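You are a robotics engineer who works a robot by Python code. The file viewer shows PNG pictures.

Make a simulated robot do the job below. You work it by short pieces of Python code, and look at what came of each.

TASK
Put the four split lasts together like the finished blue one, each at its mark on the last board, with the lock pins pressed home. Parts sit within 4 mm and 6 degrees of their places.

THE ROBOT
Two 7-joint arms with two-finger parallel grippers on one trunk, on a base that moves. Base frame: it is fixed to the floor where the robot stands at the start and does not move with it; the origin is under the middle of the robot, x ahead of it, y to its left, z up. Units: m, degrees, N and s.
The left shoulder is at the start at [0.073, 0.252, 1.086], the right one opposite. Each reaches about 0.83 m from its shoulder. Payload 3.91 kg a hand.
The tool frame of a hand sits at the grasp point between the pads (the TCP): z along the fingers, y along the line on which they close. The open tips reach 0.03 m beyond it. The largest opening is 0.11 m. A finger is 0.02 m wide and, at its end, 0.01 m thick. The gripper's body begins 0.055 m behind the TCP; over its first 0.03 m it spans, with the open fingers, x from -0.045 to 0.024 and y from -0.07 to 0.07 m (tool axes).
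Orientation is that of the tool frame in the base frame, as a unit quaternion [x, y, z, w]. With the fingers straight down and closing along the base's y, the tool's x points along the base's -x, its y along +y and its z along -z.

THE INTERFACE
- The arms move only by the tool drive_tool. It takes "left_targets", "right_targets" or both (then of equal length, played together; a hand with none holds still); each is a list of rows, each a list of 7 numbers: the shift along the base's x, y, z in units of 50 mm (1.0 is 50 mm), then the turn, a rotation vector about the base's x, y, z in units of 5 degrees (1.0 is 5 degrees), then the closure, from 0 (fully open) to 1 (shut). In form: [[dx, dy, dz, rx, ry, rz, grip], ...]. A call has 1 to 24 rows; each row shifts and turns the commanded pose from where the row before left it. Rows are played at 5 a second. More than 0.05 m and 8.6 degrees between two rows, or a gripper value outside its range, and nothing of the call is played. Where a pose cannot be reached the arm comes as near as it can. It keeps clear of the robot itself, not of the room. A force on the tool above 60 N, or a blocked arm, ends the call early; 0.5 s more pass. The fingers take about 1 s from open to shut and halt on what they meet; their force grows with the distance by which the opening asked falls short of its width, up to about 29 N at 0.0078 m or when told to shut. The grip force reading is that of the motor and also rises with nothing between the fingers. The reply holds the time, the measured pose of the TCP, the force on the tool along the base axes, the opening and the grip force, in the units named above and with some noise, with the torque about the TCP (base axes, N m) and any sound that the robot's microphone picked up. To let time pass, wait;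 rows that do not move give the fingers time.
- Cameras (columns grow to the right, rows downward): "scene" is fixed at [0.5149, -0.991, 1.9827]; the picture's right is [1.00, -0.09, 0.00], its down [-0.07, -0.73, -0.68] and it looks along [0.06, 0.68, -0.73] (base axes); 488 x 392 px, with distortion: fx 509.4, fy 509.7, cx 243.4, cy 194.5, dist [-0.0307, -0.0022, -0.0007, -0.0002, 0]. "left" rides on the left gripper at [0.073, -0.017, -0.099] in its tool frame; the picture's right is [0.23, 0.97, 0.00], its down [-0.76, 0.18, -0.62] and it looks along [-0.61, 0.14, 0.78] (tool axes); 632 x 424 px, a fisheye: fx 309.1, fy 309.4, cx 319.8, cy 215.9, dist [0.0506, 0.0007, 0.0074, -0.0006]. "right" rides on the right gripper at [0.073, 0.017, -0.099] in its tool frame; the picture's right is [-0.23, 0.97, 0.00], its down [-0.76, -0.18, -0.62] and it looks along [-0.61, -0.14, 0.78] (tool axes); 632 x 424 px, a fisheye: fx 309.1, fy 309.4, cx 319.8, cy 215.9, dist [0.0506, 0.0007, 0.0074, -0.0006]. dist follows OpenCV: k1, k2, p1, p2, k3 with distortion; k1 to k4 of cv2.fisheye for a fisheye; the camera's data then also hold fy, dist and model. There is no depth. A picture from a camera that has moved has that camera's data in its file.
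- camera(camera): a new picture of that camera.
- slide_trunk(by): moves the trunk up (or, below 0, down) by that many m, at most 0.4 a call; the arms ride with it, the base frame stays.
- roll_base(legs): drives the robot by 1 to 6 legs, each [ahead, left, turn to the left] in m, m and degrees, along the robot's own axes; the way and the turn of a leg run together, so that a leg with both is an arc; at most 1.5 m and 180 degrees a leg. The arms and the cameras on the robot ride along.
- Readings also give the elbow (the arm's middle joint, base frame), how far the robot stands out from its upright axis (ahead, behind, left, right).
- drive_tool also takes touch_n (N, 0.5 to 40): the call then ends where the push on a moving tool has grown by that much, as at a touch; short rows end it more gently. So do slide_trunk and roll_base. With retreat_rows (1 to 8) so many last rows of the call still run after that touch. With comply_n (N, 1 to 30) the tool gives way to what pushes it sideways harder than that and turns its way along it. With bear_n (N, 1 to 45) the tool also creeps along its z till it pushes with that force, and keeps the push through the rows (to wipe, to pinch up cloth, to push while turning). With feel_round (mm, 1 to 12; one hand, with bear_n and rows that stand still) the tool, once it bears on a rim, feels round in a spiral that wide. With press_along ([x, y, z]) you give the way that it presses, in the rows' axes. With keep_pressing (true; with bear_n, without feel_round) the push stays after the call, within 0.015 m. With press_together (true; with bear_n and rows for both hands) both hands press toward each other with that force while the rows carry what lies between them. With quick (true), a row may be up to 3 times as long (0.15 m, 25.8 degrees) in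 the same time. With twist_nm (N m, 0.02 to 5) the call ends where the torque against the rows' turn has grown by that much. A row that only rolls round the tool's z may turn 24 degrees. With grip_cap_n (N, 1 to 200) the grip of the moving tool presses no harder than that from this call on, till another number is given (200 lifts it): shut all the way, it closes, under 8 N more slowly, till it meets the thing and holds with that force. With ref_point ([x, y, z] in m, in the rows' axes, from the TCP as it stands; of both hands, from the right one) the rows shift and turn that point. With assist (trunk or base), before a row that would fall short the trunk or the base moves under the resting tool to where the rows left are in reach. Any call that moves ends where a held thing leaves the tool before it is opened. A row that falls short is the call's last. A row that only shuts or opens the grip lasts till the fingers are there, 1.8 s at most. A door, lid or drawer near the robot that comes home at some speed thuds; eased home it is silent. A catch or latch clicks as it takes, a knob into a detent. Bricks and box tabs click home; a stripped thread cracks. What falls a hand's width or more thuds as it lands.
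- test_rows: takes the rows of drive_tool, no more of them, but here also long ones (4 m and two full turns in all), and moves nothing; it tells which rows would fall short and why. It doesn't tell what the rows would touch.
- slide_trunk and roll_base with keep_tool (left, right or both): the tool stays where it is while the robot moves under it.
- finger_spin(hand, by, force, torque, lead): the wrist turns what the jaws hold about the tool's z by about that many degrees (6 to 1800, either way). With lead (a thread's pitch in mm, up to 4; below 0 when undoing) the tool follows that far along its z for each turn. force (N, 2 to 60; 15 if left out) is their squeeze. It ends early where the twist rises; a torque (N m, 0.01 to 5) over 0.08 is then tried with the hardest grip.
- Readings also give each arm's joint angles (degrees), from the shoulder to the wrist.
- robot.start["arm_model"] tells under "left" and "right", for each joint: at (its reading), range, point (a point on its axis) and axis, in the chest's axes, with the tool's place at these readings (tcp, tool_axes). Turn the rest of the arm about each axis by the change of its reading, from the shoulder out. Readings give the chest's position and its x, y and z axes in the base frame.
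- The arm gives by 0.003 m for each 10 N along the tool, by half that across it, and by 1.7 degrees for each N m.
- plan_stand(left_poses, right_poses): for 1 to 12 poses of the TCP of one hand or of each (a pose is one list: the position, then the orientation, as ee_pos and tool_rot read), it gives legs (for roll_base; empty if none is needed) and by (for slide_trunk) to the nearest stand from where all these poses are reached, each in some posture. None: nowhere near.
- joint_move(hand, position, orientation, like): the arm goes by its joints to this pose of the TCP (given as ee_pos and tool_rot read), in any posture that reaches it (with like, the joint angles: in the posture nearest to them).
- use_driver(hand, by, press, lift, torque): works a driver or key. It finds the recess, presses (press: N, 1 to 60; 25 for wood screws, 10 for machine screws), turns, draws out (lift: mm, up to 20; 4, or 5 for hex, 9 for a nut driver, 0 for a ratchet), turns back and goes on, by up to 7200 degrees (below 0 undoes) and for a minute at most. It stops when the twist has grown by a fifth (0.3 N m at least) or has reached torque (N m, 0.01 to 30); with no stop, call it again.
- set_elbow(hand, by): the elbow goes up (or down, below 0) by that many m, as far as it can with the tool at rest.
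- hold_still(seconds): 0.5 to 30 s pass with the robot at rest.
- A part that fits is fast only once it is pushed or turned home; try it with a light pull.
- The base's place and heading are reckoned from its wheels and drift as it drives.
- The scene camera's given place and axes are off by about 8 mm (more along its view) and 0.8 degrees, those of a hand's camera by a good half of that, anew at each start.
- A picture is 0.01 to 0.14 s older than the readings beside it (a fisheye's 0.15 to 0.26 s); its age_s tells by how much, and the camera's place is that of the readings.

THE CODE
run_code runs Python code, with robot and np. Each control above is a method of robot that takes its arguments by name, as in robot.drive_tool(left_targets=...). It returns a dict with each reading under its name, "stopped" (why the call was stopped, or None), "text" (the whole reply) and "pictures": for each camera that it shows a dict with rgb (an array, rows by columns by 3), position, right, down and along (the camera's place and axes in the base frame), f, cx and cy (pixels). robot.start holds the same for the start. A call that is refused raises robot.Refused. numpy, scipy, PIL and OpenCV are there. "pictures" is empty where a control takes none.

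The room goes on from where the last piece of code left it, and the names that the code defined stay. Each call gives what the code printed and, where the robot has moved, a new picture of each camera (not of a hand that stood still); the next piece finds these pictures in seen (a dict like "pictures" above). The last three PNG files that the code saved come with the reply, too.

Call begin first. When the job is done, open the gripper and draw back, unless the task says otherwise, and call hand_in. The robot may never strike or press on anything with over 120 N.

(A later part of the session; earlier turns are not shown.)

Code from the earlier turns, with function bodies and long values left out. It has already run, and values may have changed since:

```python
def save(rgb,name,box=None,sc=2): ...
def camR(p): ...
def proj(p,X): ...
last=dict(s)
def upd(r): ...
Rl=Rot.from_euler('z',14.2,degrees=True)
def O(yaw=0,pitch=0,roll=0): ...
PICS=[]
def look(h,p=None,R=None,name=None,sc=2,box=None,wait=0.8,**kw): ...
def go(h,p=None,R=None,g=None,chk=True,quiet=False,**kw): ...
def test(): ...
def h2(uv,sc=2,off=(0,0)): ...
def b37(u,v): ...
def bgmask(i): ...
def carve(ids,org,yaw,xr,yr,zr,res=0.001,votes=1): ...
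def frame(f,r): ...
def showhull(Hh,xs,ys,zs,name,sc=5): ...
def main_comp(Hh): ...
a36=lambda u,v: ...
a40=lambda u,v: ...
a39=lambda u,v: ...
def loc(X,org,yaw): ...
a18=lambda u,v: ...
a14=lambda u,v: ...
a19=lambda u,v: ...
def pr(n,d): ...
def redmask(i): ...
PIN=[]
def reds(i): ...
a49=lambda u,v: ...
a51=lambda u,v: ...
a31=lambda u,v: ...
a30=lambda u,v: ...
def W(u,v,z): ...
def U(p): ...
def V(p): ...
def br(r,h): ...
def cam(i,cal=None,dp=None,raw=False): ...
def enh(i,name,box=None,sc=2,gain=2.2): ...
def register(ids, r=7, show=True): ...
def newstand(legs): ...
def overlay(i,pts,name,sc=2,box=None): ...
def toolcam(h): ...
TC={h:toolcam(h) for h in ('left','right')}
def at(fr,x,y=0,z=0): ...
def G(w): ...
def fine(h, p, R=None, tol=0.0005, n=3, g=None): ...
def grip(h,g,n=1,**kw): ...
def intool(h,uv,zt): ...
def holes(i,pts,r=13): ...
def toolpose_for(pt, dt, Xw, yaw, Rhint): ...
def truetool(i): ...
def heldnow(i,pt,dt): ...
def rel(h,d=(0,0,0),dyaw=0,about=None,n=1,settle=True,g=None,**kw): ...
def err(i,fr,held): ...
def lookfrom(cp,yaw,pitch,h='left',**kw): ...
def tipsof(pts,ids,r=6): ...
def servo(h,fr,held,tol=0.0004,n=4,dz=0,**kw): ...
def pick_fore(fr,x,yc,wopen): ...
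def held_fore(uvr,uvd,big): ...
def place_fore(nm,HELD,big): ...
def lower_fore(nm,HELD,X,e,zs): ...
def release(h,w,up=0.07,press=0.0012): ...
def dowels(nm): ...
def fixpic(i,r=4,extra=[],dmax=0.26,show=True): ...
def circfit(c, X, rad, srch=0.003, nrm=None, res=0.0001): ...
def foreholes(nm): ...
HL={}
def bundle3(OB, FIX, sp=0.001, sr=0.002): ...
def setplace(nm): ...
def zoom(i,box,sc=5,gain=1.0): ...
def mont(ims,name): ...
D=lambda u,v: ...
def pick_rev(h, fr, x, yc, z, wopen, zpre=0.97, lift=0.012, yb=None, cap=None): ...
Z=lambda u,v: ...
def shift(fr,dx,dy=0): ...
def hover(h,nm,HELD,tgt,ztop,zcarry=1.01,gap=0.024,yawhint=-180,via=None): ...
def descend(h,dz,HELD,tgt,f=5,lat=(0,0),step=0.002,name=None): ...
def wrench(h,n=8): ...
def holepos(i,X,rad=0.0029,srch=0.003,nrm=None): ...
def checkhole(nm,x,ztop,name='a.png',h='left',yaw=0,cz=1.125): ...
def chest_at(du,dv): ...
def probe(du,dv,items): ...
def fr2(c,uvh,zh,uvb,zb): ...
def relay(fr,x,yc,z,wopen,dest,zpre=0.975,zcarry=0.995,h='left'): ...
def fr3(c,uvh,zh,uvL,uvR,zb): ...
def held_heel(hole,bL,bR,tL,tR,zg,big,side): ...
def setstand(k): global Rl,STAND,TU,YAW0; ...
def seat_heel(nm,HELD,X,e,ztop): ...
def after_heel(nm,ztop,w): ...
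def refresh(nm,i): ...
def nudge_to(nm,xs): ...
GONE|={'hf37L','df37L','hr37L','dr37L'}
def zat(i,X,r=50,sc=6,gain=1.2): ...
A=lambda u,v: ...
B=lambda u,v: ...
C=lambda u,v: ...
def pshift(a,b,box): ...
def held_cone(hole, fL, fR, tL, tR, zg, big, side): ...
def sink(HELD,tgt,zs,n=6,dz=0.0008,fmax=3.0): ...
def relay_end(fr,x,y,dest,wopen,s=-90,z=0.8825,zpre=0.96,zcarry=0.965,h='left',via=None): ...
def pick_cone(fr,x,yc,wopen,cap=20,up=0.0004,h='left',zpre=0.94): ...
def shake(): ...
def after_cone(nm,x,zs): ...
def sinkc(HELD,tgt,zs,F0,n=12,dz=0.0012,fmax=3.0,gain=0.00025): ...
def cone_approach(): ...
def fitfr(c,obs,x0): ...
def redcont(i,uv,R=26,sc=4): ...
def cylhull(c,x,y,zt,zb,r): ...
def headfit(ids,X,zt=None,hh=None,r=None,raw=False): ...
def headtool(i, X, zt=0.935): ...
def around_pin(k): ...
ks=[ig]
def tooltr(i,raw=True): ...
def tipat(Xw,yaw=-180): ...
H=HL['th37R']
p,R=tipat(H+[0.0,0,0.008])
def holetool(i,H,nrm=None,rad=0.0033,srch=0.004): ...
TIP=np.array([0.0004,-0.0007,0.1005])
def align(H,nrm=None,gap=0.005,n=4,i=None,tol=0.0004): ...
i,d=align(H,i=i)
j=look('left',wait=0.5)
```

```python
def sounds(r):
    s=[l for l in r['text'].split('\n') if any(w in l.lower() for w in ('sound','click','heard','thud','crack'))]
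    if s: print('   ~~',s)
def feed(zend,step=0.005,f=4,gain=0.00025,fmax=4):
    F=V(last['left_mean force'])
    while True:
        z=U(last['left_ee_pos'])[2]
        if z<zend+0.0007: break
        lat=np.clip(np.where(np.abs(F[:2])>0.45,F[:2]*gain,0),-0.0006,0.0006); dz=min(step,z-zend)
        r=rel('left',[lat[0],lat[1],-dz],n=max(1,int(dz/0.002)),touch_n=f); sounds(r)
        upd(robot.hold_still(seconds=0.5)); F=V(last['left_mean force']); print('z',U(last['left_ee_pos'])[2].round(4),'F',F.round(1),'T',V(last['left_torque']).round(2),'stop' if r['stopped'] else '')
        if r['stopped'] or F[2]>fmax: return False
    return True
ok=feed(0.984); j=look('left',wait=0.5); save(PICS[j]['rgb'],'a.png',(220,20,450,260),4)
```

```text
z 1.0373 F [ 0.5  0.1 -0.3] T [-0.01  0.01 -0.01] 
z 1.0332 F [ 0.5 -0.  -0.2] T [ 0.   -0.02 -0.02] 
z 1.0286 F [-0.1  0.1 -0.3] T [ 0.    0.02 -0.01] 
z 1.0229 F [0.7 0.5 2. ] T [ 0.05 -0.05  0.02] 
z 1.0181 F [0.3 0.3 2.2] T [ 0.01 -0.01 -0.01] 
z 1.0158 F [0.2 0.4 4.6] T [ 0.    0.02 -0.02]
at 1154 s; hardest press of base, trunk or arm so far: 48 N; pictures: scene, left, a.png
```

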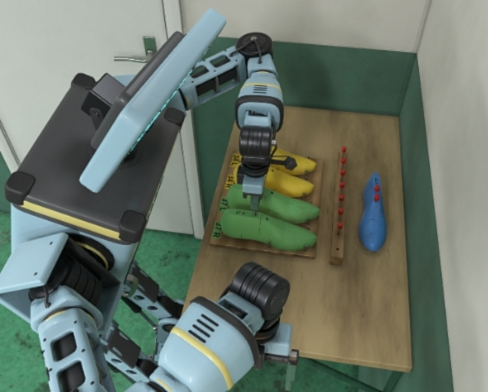

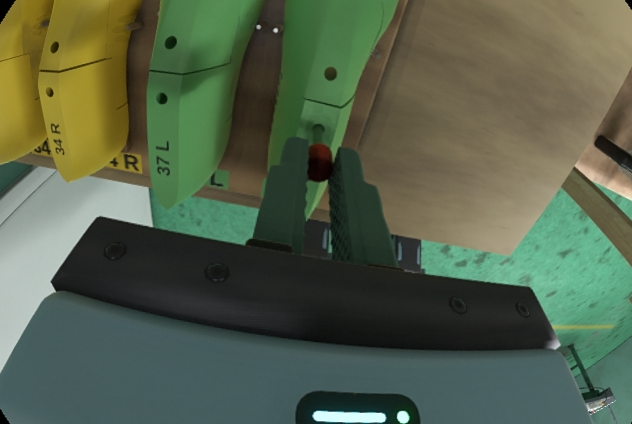

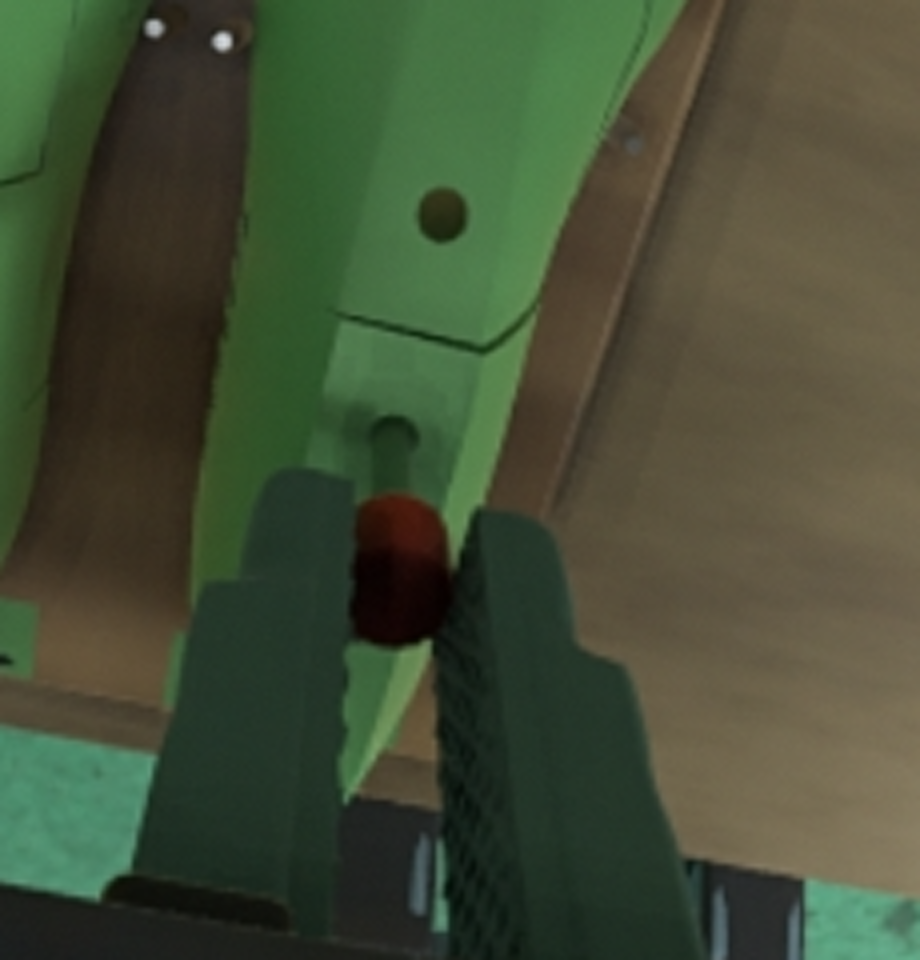

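```python
rel('left',[0,0,0.0008]); r=grip('left',G(0.024),2); sounds(r); j=look('left',wait=0.8); sounds(last); br(last,'left')
save(PICS[j]['rgb'],'a.png',(220,20,450,260),4)
def pintop(i,H,z0):
    # height of the head's top, for a pin standing upright in the hole H
    c=cam(i,raw=True); best=None
    ct=redcont(i,proj(c,np.array([H[0],H[1],z0-0.007]))[0])
    return headfit([i],[H[0],H[1],z0],hh=0.014,r=0.0063,raw=True)
print(pintop(j,H,0.985))
```

```text
grip w 0.0239 f 0.1 F [ 0.1 -0.2 -0.1]
l uvz [0.6335 0.0182 1.0146] ypr [179.8   0.    0.1] F [-0.1 -0.3 -0.6] T [ 0.03 -0.    0.  ] w 0.0239 gf 0.1 q [120  48 -98 136  94 -85 -93] elb [0.587 0.323 1.231]
(array([0.6288, 0.0187, 0.9844, 0.014 , 0.0063]), 1.06)
at 1157 s; hardest press of base, trunk or arm so far: 48 N; pictures: scene, left, a.png
```

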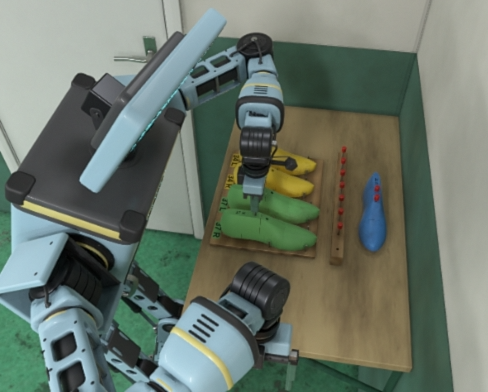

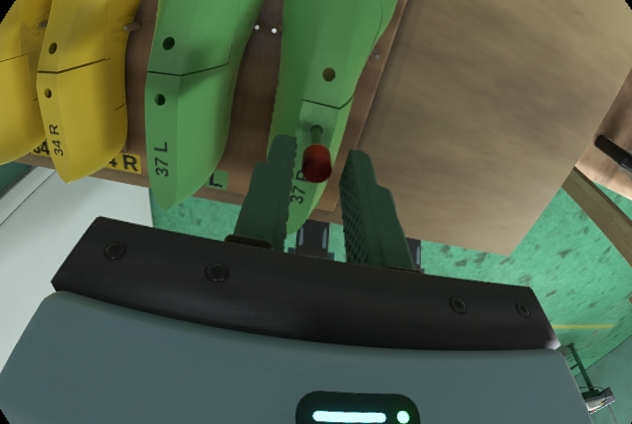

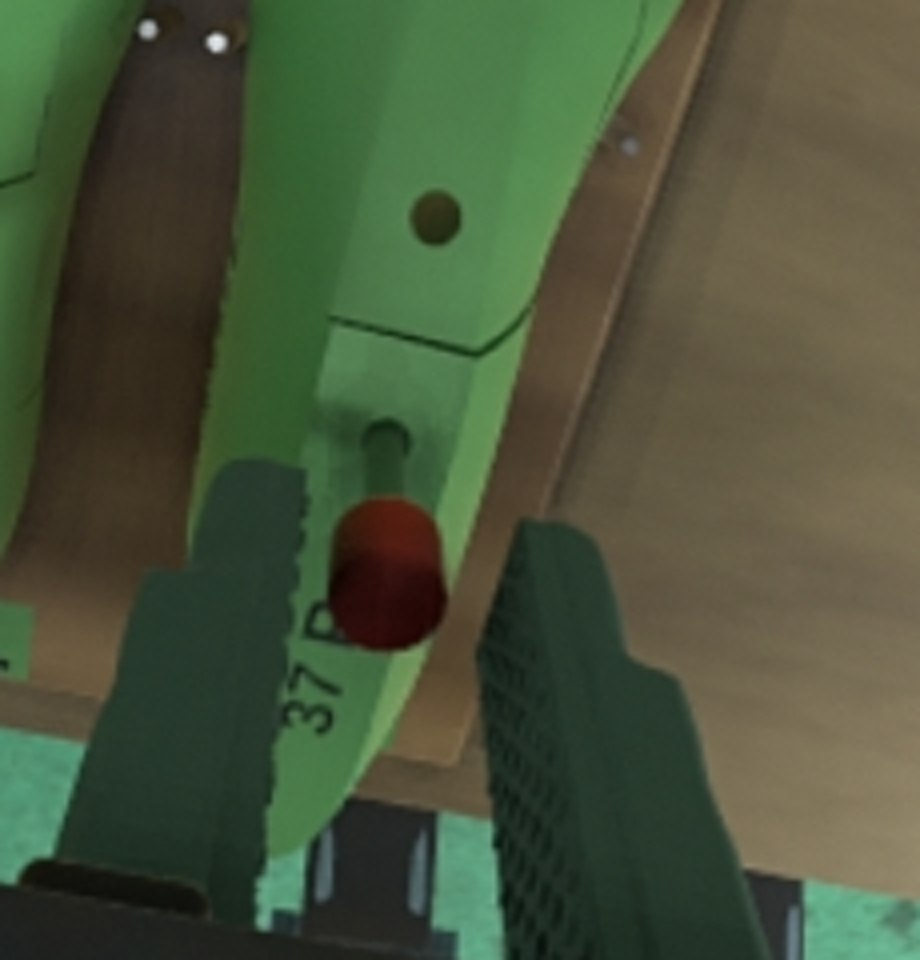

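```python
rel('left',[0,0.0005,0.021],n=3); grip('left',1.0,2)
r=rel('left',[0,0,-0.012],n=8,touch_n=2); print('touch at',U(last['left_ee_pos'])); upd(robot.hold_still(seconds=0.5))
def press(zend,step=0.003,fmax=15,n=20):
    for k in range(n):
        z=U(last['left_ee_pos'])[2]
        if z<zend: break
        r=rel('left',[0,0,-step],n=2); sounds(r); Fi=V(r['left_contact_force'])
        upd(robot.hold_still(seconds=0.5)); sounds(last); F=V(last['left_mean force']); print('z',U(last['left_ee_pos'])[2].round(4),'Fi',Fi[2].round(1),'F',F.round(1))
        if F[2]>fmax: break
press(0.993,fmax=10); j=look('left',wait=0.5); save(PICS[j]['rgb'],'a.png',(220,20,450,260),4)
```

```text
grip w 0.0002 f 0.1 F [1.  0.8 0.9]
l uvz [0.6359 0.02   1.0244] ypr [179.8   0.    0.1] F [ 0.3  0.3 -0.2] T [0.   0.02 0.  ] w 0.0002 gf 0.1 q [121  49 -97 136  96 -86 -93] elb [0.59  0.324 1.233]
  >> stopped in row 9 (left hand): the force on the tool changed by as much as was asked; the commanded pose now lies on the row's line, as far along as the tool got
touch at [0.6359 0.02   1.0244]
z 1.0239 Fi 5.7 F [0.1 0.5 6.3]
z 1.023 Fi 9.7 F [-0.   0.7  9.2]
z 1.0188 Fi 7.7 F [0.2 0.8 8. ]
z 1.0163 Fi 7.3 F [0.7 0.7 8. ]
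z 1.0134 Fi 7.9 F [0.3 0.9 7.7]
z 1.0106 Fi 7.2 F [0.5 0.1 7.7]
z 1.0064 Fi 8.1 F [0.  0.2 7.9]
z 1.0039 Fi 8.7 F [0.2 0.8 7.6]
z 0.9994 Fi 7.1 F [0.6 0.5 7.8]
z 0.9969 Fi 7.2 F [0.2 1.  7.9]
z 0.9947 Fi 8.1 F [0.7 1.1 8. ]
   ~~ ['heard: snap']
z 0.9932 Fi 9.6 F [1.8 1.5 9.5]
z 0.9931 Fi 21.8 F [ 1.3  2.8 20.8]
at 1178 s; hardest press of base, trunk or arm so far: 48 N; pictures: scene, left, a.png
```

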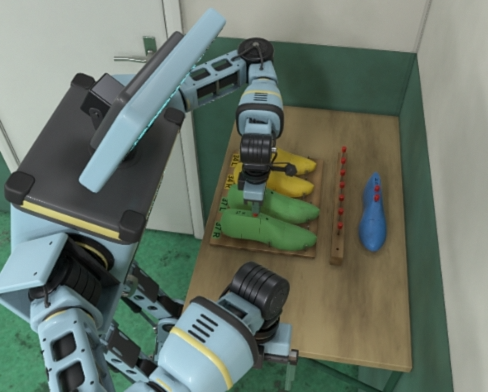

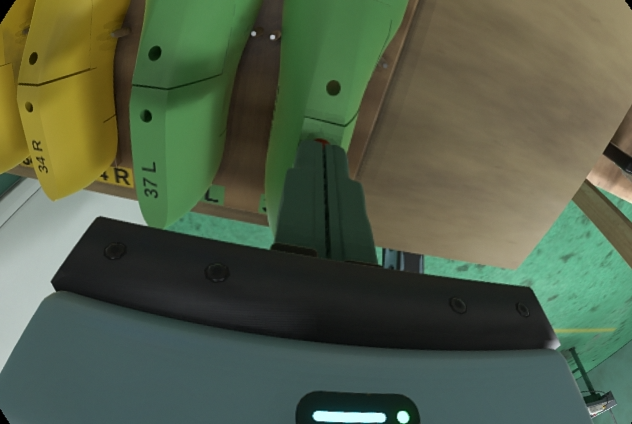

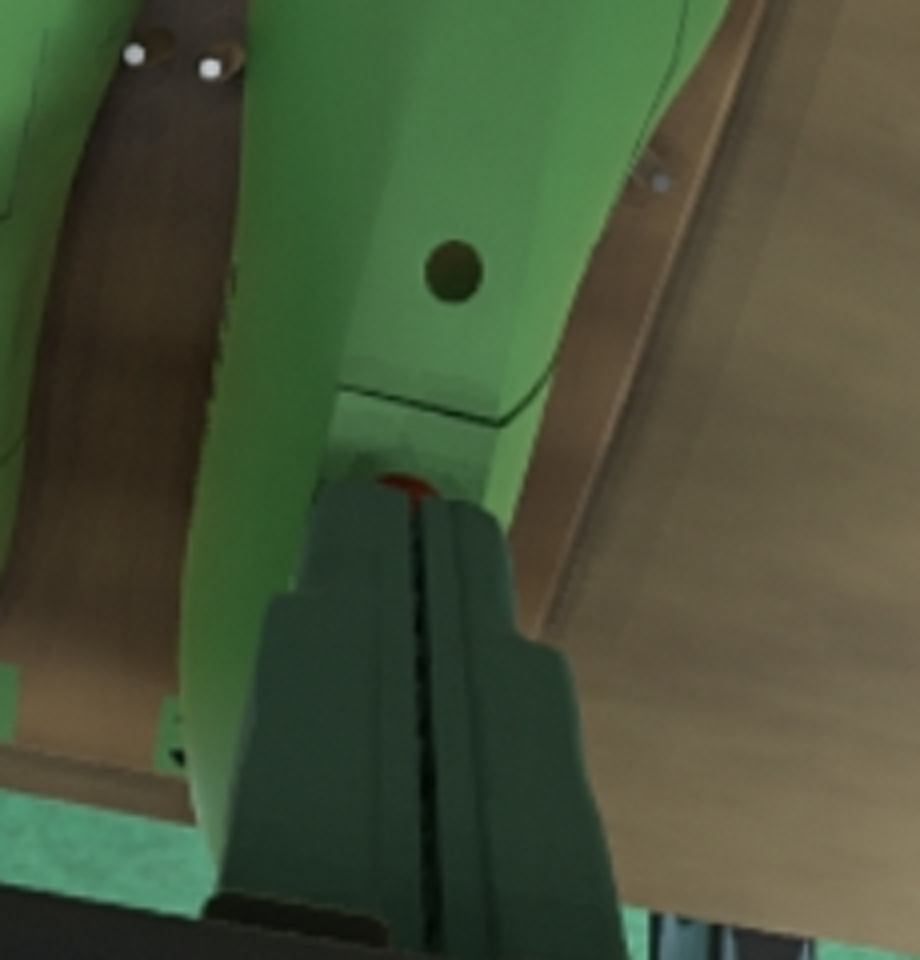

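```python
rel('left',[0,0,0.03],n=3); grip('left',G(0.028),1)
GONE.add('th37R')
ia=look('left',(0.665,0.0,1.01),O(90-180,-25),g=G(0.07)); br(last,'left')
save(PICS[ia]['rgb'],'a.png',(170,0,480,260),4)
```

```text
grip w 0.0283 f 0.1 F [-1.   0.4 -0.4]
l uvz [0.6664 0.0003 1.0111] ypr [-90.1 -24.8   0.1] F [ 0.6  0.2 -0.4] T [-0.02 -0.01  0.  ] w 0.07 gf 0.0 q [114  59 -96 132  97 -63 -19] elb [0.545 0.364 1.202]
at 1183 s; hardest press of base, trunk or arm so far: 48 N; pictures: scene, left, a.png
```

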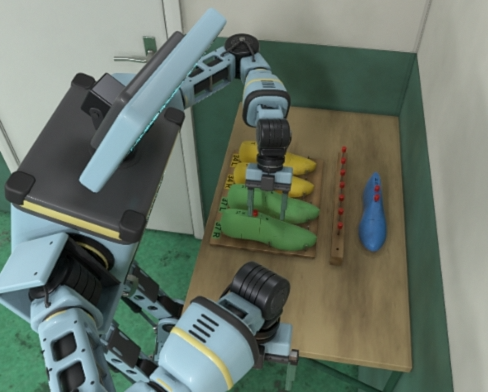

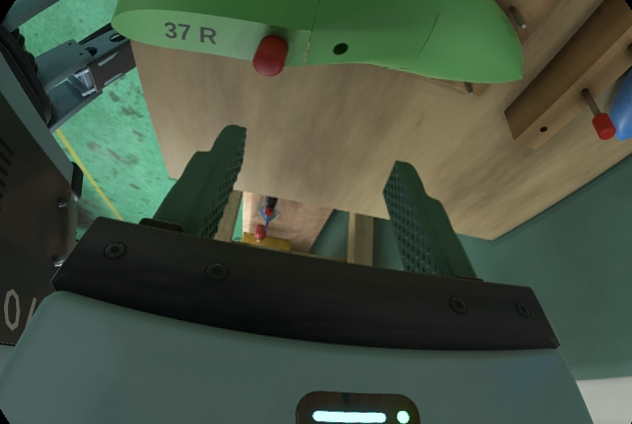

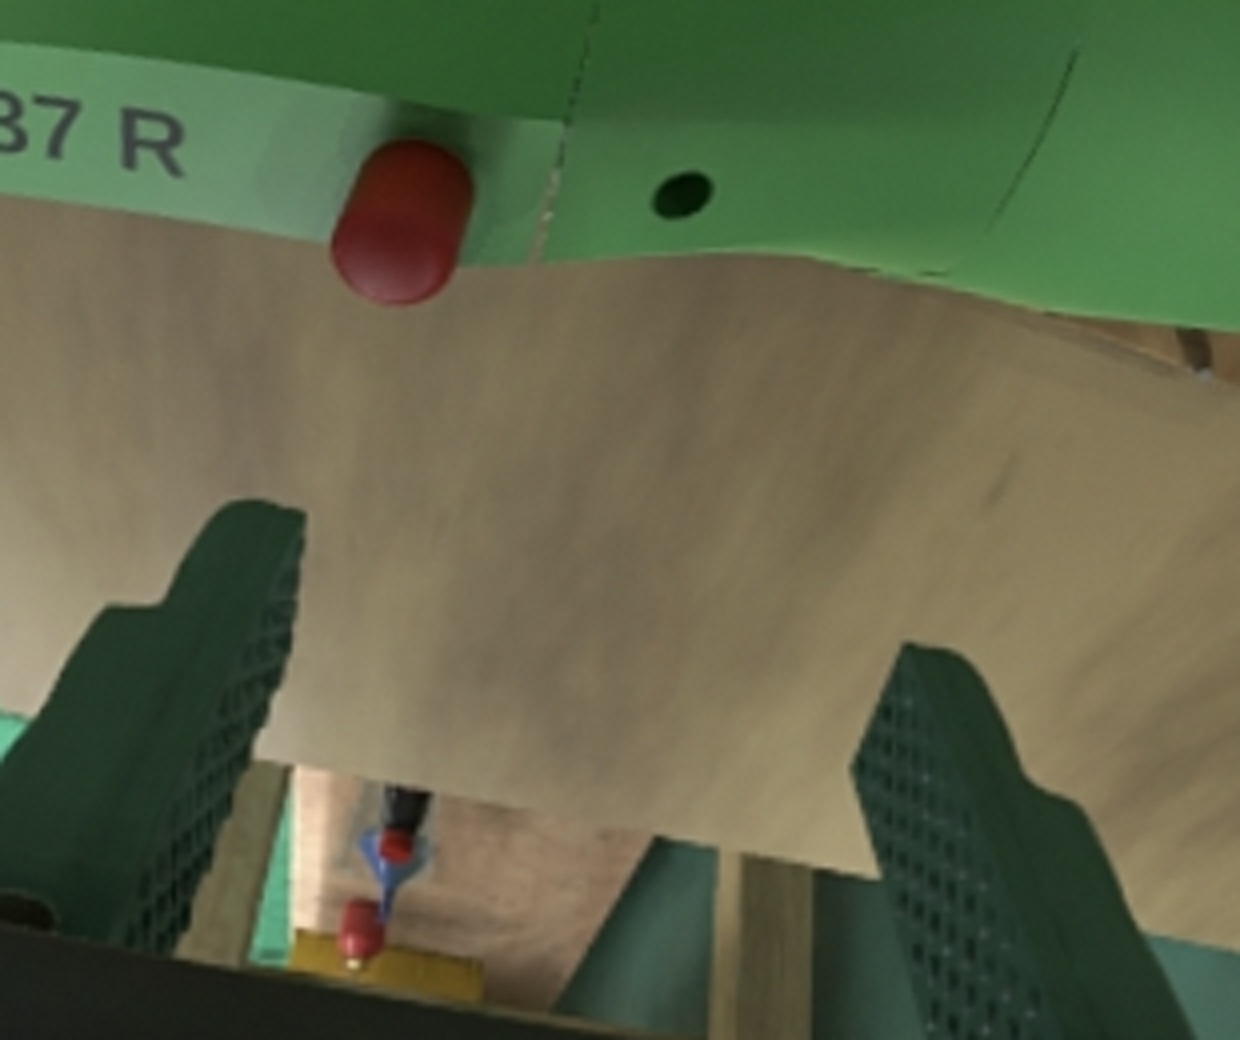

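```python
NRM=(0.6,0,1)
for k in (315,i):
  c=cam(k,raw=True)
  for nm in ('37L','34R','34L'):
    th=circfit(c,HL['th'+nm],0.0034,0.004); out=[]
    for dz in (0,-0.002,-0.004):
        tc=circfit(c,HL['tc'+nm]+[0,0,dz],0.0032,0.004,NRM); out.append((((tc[0]-th[0])-(HL['tc'+nm]-HL['th'+nm]))*1000).round(1))
    print(k,nm,round(th[1],2),round(tc[1],2),out)
def take_pin(k):
    global TIP
    p=U(last['left_ee_pos']); go('left',(p[0],p[1],max(p[2],1.03)),quiet=True,g=G(0.028))
    go('left',(PIN[k][0],PIN[k][1],1.01),O(-180),quiet=True)
    i,a,q=around_pin(k)
    grip('left',1.0,2,grip_cap_n=25); w=last['left_gripper_width']
    if not 0.011<w<0.014: raise RuntimeError('no head')
    ig=look('left',wait=0.5); ks=[ig]
    for dz in (0.032,0.014):
        r=rel('left',[0,0,dz],n=int(dz/0.004),touch_n=6); ks.append(look('left',wait=0.5))
        if r['stopped']: raise RuntimeError('stuck')
    j=ks[-1]; t=circfit(cam(j,raw=True),np.array([a[0],a[1],0.892]),0.0031); p,Rt=tooltr(j); qq=Rt.T@(t[0]-p); print('rack hole in tool',(qq*1000).round(1),round(t[1],2),'w',last['left_gripper_width'])
    TIP=np.array([q[0],-0.0006,0.082+q[2]]); print('TIP',TIP*1000)
    mont([zoom(k,(290,75,345,195),5,2.0) for k in ks],'a.png'); return ks
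ks=take_pin(1)
```

```text
315 37L 0.33 0.36 [array([-0.6, -0.6,  0.5]), array([-1.5, -1. , -1. ]), array([-2.4, -1.5, -2.4])]
315 34R 0.33 0.34 [array([-0.1,  0.2,  0.1]), array([-1.1,  0.5, -1.3]), array([-2. ,  0.7, -2.7])]
315 34L 0.29 0.33 [array([0.1, 1.5, 0.1]), array([-0.8,  2.4, -1.4]), array([-1.8,  3.3, -2.8])]
330 37L 0.33 0.35 [array([-0.5, -0.2,  0.4]), array([-0.8,  0.5, -1.5]), array([-1.1,  1.1, -3.3])]
330 34R 0.3 0.32 [array([0.2, 0.2, 0.1]), array([-0.1,  1.6, -1.8]), array([-0.5,  2.9, -3.5])]
330 34L 0.24 0.16 [array([ 0.9,  2. , -0.1]), array([ 0.5,  4.1, -1.8]), array([ 0.6,  4.2, -3.9])]
head in tool [ 0.4 -0.5 40.6] res 0.27 tilt [0.21 0.02]
head in tool [ 0.2 -1.9 19.3] res 0.25 tilt [0.21 0.01]
head in tool [ 0.   0.6 19.3] res 0.21 tilt [ 0.23 -0.  ]
head in tool [-0.5 -0.3 18.7] res 0.39 tilt [0.18 0.08]
grip w 0.0128 f 21.1 F [-0.4  0.4 -0.5]
rack hole in tool [ -0.    2.5 108.7] 0.21 w 0.0128
TIP [ -0.5137  -0.6    100.7484]
at 1201 s; hardest press of base, trunk or arm so far: 48 N; pictures: scene, left, a.png
```

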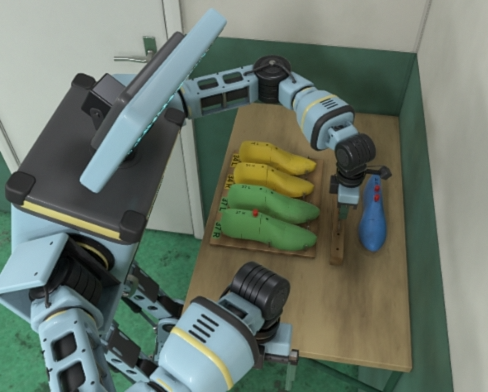

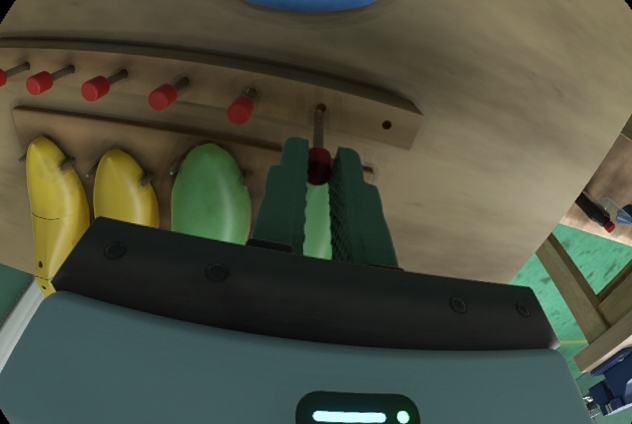

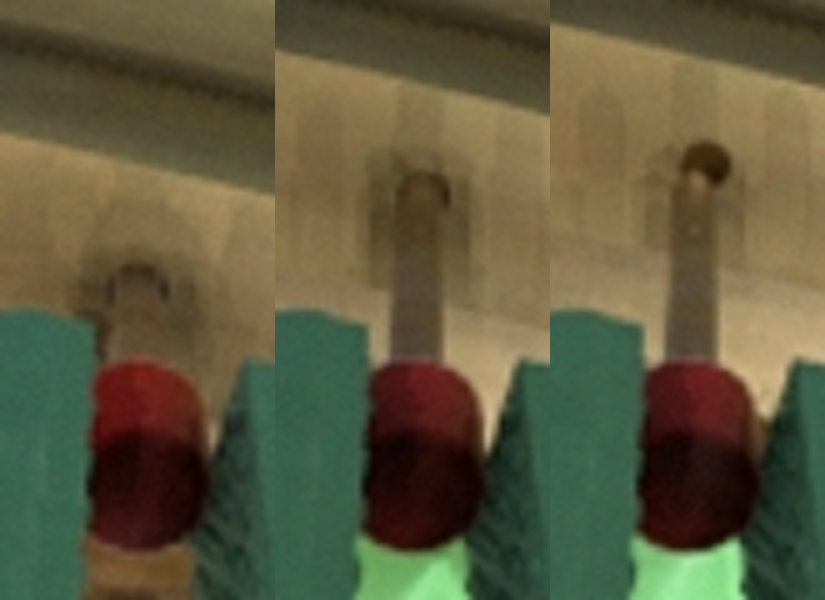

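```python
def start_pin(key):
    H=HL[key]; nrm=NRM if key[1]=='c' else None
    p,R=tipat(H+[0,0,0.02]); zc=1.078; q=U(last['left_ee_pos'])
    go('left',(q[0],q[1],zc),step=0.025,quiet=True); go('left',(p[0],p[1],zc),R,step=0.025,quiet=True)
    p,R=tipat(H+[0,0,0.010]); go('left',p,R,step=0.015,quiet=True); fine('left',p,R,n=1)
    i,d=align(H,nrm,gap=0.006)
    r=rel('left',[0,0,d[2]-0.009],n=10,touch_n=2); j=look('left',wait=0.5); br(last,'left'); print(V(last['left_mean force']))
    mont([zoom(k,(290,75,345,195),8,1.6) for k in (i,j)],'b.png'); return not r['stopped']
ok=start_pin('tc37R'); print(ok)
```

```text
hole in tool [ -0.9   0.  112. ] score 0.27 r 3.3 move [ -0.4  -0.6 -11.3] tilt [ 0.07 -0.11]
hole in tool [  1.    1.  104.7] score 0.24 r 3.1 move [ 1.5 -1.6 -4. ] tilt [0.05 0.  ]
hole in tool [ -2.   -0.6 107.7] score 0.22 r 3.5 move [-1.5 -0.1 -6.9] tilt [ 0.1  -0.06]
hole in tool [ -0.9  -0.8 107.4] score 0.25 r 3.5 move [-0.4  0.2 -6.6] tilt [ 0.07 -0.1 ]
hole in tool [ -0.8  -0.8 108.2] score 0.25 r 3.3 move [-0.3  0.2 -7.4] tilt [ 0.1  -0.09]
l uvz [0.6652 0.0185 1.0298] ypr [-179.6    0.1   -0. ] F [ 0.3 -0.4 -0.7] T [-0.01  0.01  0.  ] w 0.0128 gf 21.4 q [120  48 -96 130  96 -87 -97] elb [0.594 0.319 1.235]
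[ 0.2238 -0.2735  0.03  ]
True
at 1213 s; hardest press of base, trunk or arm so far: 48 N; pictures: scene, left, b.png
```

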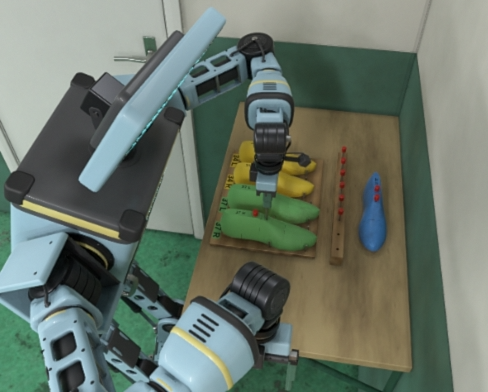

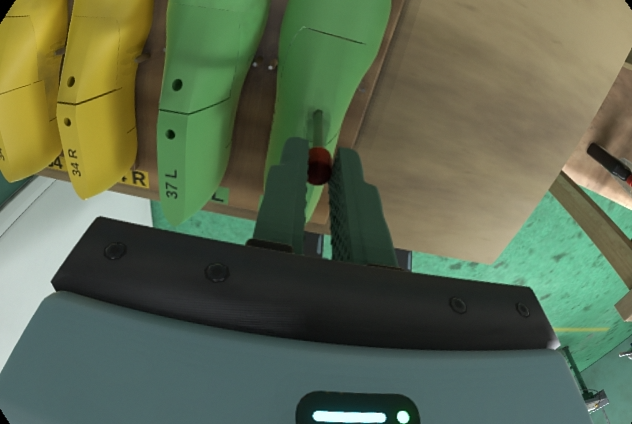

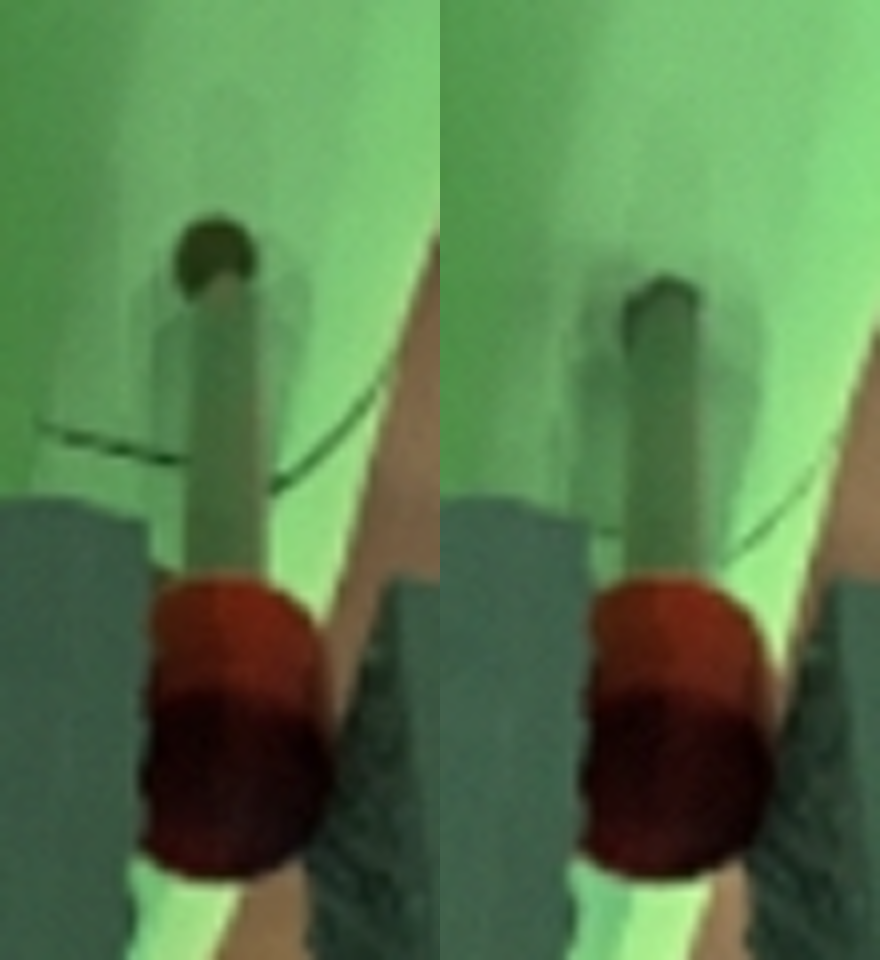

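```python
ok=feed(0.995,f=5); rel('left',[0,0,0.0008]); zrel=U(last['left_ee_pos'])[2]
r=grip('left',G(0.024),2); sounds(r); j=look('left',wait=0.8); br(last,'left')
save(PICS[j]['rgb'],'a.png',(220,20,450,260),4)
```

```text
z 1.0249 F [ 0.1 -0.  -0.5] T [-0.01 -0.   -0.01] 
z 1.0187 F [-0.  -0.1 -0.4] T [0.   0.02 0.  ] 
z 1.0141 F [-0.3  0.3  2.2] T [ 0.03  0.05 -0.01] 
z 1.0098 F [0.5 0.1 2.8] T [ 0.04 -0.02 -0.01] 
l uvz [0.6647 0.0191 1.0067] ypr [-179.6    0.1   -0. ] F [ 1.2 -0.9  0.3] T [ 0.   -0.01  0.02] w 0.0128 gf 21.8 q [118  48 -98 130  92 -85 -97] elb [0.596 0.32  1.222]
  >> stopped in row 3 (left hand): the force on the tool changed by as much as was asked; the commanded pose now lies on the row's line, as far along as the tool got
z 1.0067 F [-0.4  0.2 -0.3] T [ 0.02  0.01 -0.04] stop
grip w 0.0236 f 0.0 F [ 0.2 -0.3  0.1]
l uvz [0.6659 0.0198 1.0075] ypr [-179.6    0.     0.1] F [ 0.9 -0.5  0.2] T [0.04 0.01 0.  ] w 0.0236 gf 0.0 q [118  48 -97 130  92 -85 -97] elb [0.596 0.32  1.222]
at 1223 s; hardest press of base, trunk or arm so far: 48 N; pictures: scene, left, a.png
```

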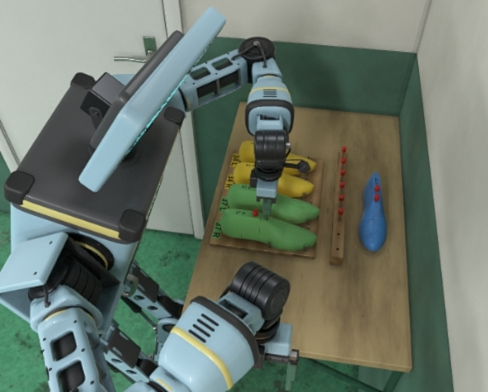

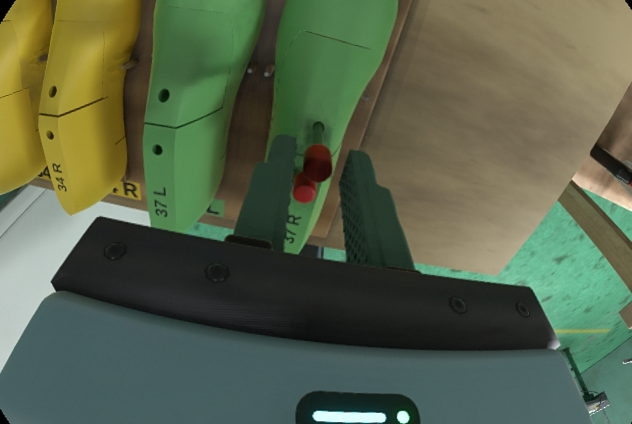

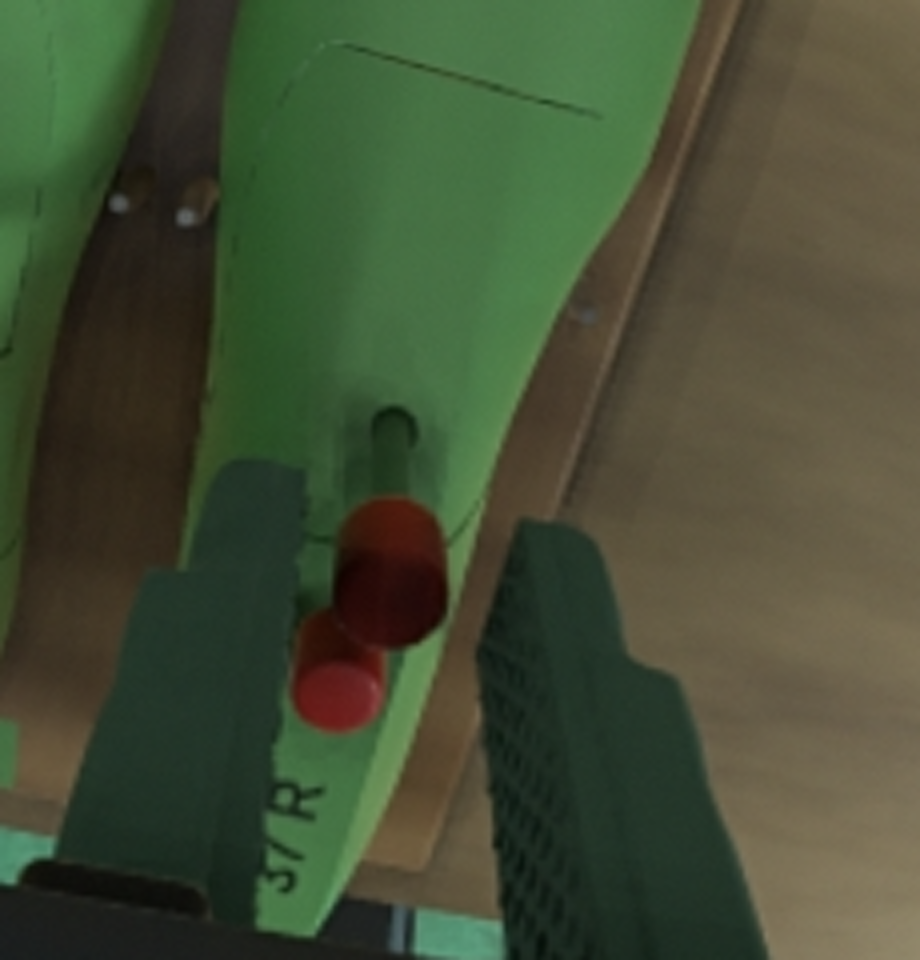

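```python
def press_home(zrel,zmin,fstop=14):
    p=U(last['left_ee_pos']); rel('left',[0,0,zrel+0.019-p[2]],n=3); grip('left',1.0,2)
    r=rel('left',[0,0,-0.014],n=8,touch_n=2); z0=U(last['left_ee_pos'])[2]; print('touch at',z0); snap_=None; lat=np.zeros(2)
    for k in range(30):
        z=U(last['left_ee_pos'])[2]
        if z<zmin: print('too deep'); break
        st=0.004 if z>zmin+0.016 and snap_ is None else 0.002
        r=rel('left',[lat[0],lat[1],-st],n=2); t=r['text']; upd(robot.hold_still(seconds=0.5)); t+=last['text']; F=V(last['left_mean force'])
        hd=[l for l in t.split('\n') if l.startswith('heard')]; z=U(last['left_ee_pos'])[2]
        print('z',z.round(4),'F',F.round(1),hd or '')
        if hd: snap_=z
        lat=np.clip(np.where(np.abs(F[:2])>1.0,F[:2]*0.0002,0),-0.0005,0.0005)
        if F[2]>fstop: break
    j=look('left',wait=0.5); rel('left',[0,0,0.025],n=4); grip('left',G(0.028),1); k=look('left',wait=0.5)
    mont([zoom(m,(250,40,400,230),4,1.3) for m in (j,k)],'a.png'); return snap_,z,F[2]
RES={'th37R':(0.9932,0.9931,20.8)}
RES['tc37R']=press_home(zrel,0.978); GONE.add('tc37R'); print(RES)
```

```text
grip w 0.0 f 0.1 F [0.2 0.  0. ]
l uvz [0.6659 0.0205 1.0152] ypr [-179.7    0.1   -0. ] F [-0.1  0.3 -0.4] T [0.01 0.02 0.  ] w 0.0 gf 0.0 q [118  48 -96 130  94 -86 -97] elb [0.593 0.322 1.222]
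  >> stopped in row 8 (left hand): the force on the tool changed by as much as was asked; the commanded pose now lies on the row's line, as far along as the tool got
touch at 1.0151961788726325
z 1.0153 F [-0.3  0.6  9.7] 
z 1.0099 F [0.6 1.  7.6] 
z 1.008 F [0.3 1.1 8.1] 
z 1.0031 F [-0.   0.6  7.6] 
z 1.0002 F [-0.4  0.9  7.8] 
z 0.996 F [-0.1  1.1  8. ] 
z 0.9894 F [-0.3  0.9  7.6] 
z 0.9893 F [-0.3  1.4  8. ] 
z 0.9872 F [-0.1 -0.2  7.8] 
z 0.9849 F [-0.2  0.2  7.6] ['heard: snap']
z 0.9839 F [ 0.9  1.4 11.8] 
z 0.9837 F [-0.2  1.4 16.4] 
grip w 0.028 f 0.0 F [ 0.2 -0.8 -0.9]
{'th37R': (0.9932, 0.9931, 20.8), 'tc37R': (np.float64(0.9848961788726325), np.float64(0.9836961788726324), np.float64(16.4))}
at 1245 s; hardest press of base, trunk or arm so far: 48 N; pictures: scene, left, a.png
```

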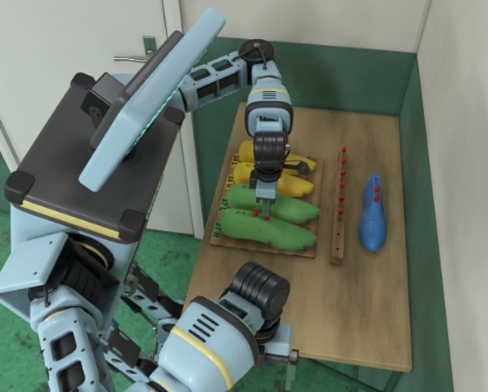

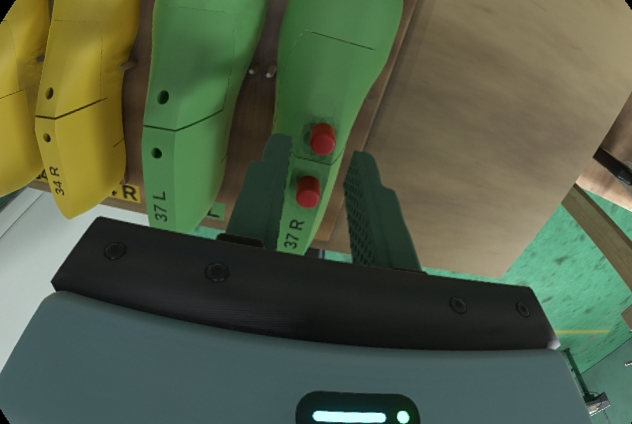

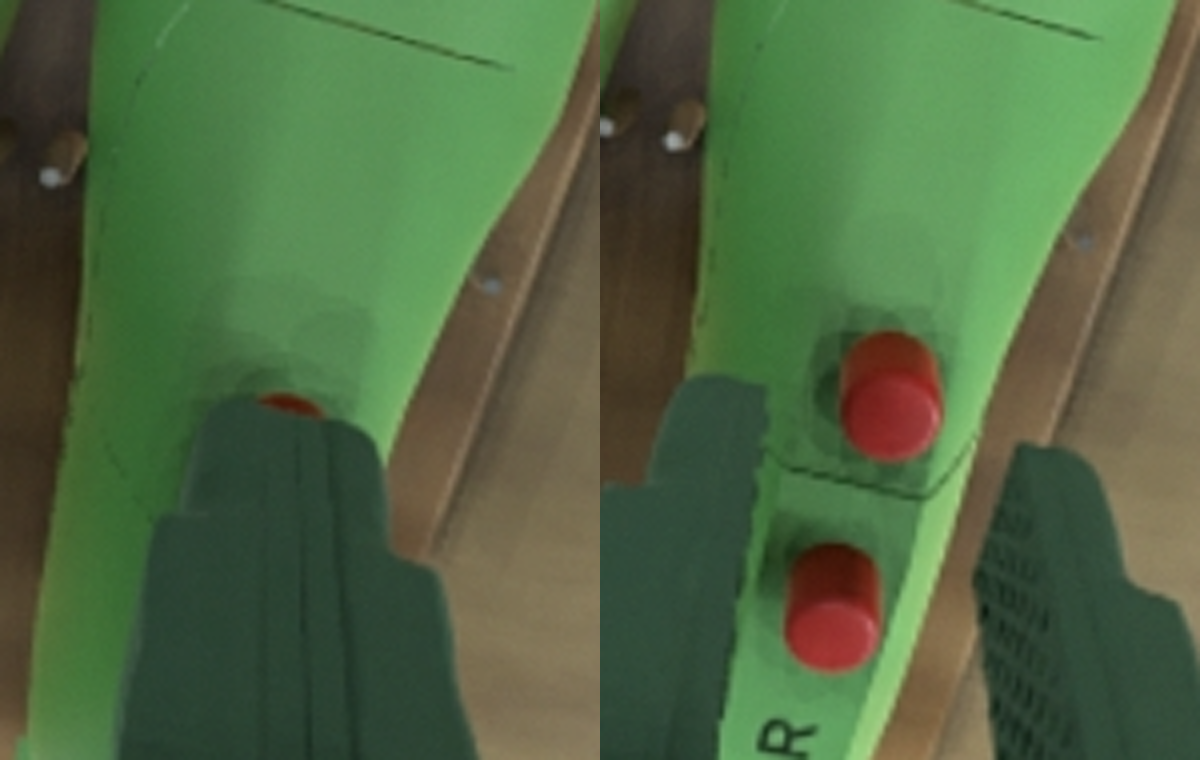

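```python
def do_pin(k,key):
    H=HL[key]; home=H[2]+0.044+(0.0025 if key[1]=='c' else 0)
    take_pin(k)
    if not start_pin(key): raise RuntimeError('tip did not enter')
    feed(home+0.016,f=5); rel('left',[0,0,0.0008]); zrel=U(last['left_ee_pos'])[2]; print('released',round((zrel-home)*1000,1),'over closed-tip home')
    if zrel>home+0.031: raise RuntimeError('pin stopped early')
    grip('left',G(0.024),2)
    RES[key]=press_home(zrel,home-0.005); GONE.add(key); print(key,RES[key],'expected',home)
do_pin(2,'th37L')
```

```text
head in tool [-0.5  0.8 38.5] res 0.2 tilt [-0.05 -0.18]
head in tool [-1.  -1.2 16.8] res 0.36 tilt [ 0.4 -0.1]
head in tool [-0.3  0.  15.9] res 0.6 tilt [ 0.28 -0.01]
grip w 0.0125 f 21.6 F [-0.1  1.1  0.4]
rack hole in tool [  0.4  -0.8 107.1] 0.27 w 0.0125
TIP [-0.2613 -0.6    97.9391]
hole in tool [ -0.3   0.9 108.6] score 0.32 r 3.3 move [ -0.1  -1.5 -10.6] tilt [-0.23  0.11]
hole in tool [  0.1  -0.8 102.5] score 0.28 r 3.3 move [ 0.4  0.2 -4.6] tilt [-0.12  0.13]
hole in tool [  0.   -0.7 102.6] score 0.28 r 3.3 move [ 0.3  0.1 -4.7] tilt [-0.11  0.13]
l uvz [0.6351 0.1121 1.0491] ypr [179.9  -0.1  -0.1] F [0.2 0.  1.4] T [-0.   -0.03  0.04] w 0.0125 gf 21.1 q [ 125   68  -96  137   99  -91 -110] elb [0.503 0.388 1.225]
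  >> stopped in row 5 (left hand): the force on the tool changed by as much as was asked; the commanded pose now lies on the row's line, as far along as the tool got
l uvz [0.6352 0.112  1.0491] ypr [179.9  -0.1  -0.1] F [-0.5 -0.5  0.8] T [-0.04 -0.01 -0.03] w 0.0125 gf 20.9 q [ 125   68  -96  137   99  -91 -110] elb [0.503 0.388 1.225]
[-0.0904  0.2763  0.17  ]
Traceback (most recent call last):
  File "code182", line 9, in <module>
    do_pin(2,'th37L')
    ~~~~~~^^^^^^^^^^^
  File "code182", line 4, in do_pin
    if not start_pin(key): raise RuntimeError('tip did not enter')
                           ^^^^^^^^^^^^^^^^^^^^^^^^^^^^^^^^^^^^^^^
RuntimeError: tip did not enter
at 1269 s; hardest press of base, trunk or arm so far: 48 N; pictures: scene, left, a.png, b.png
```

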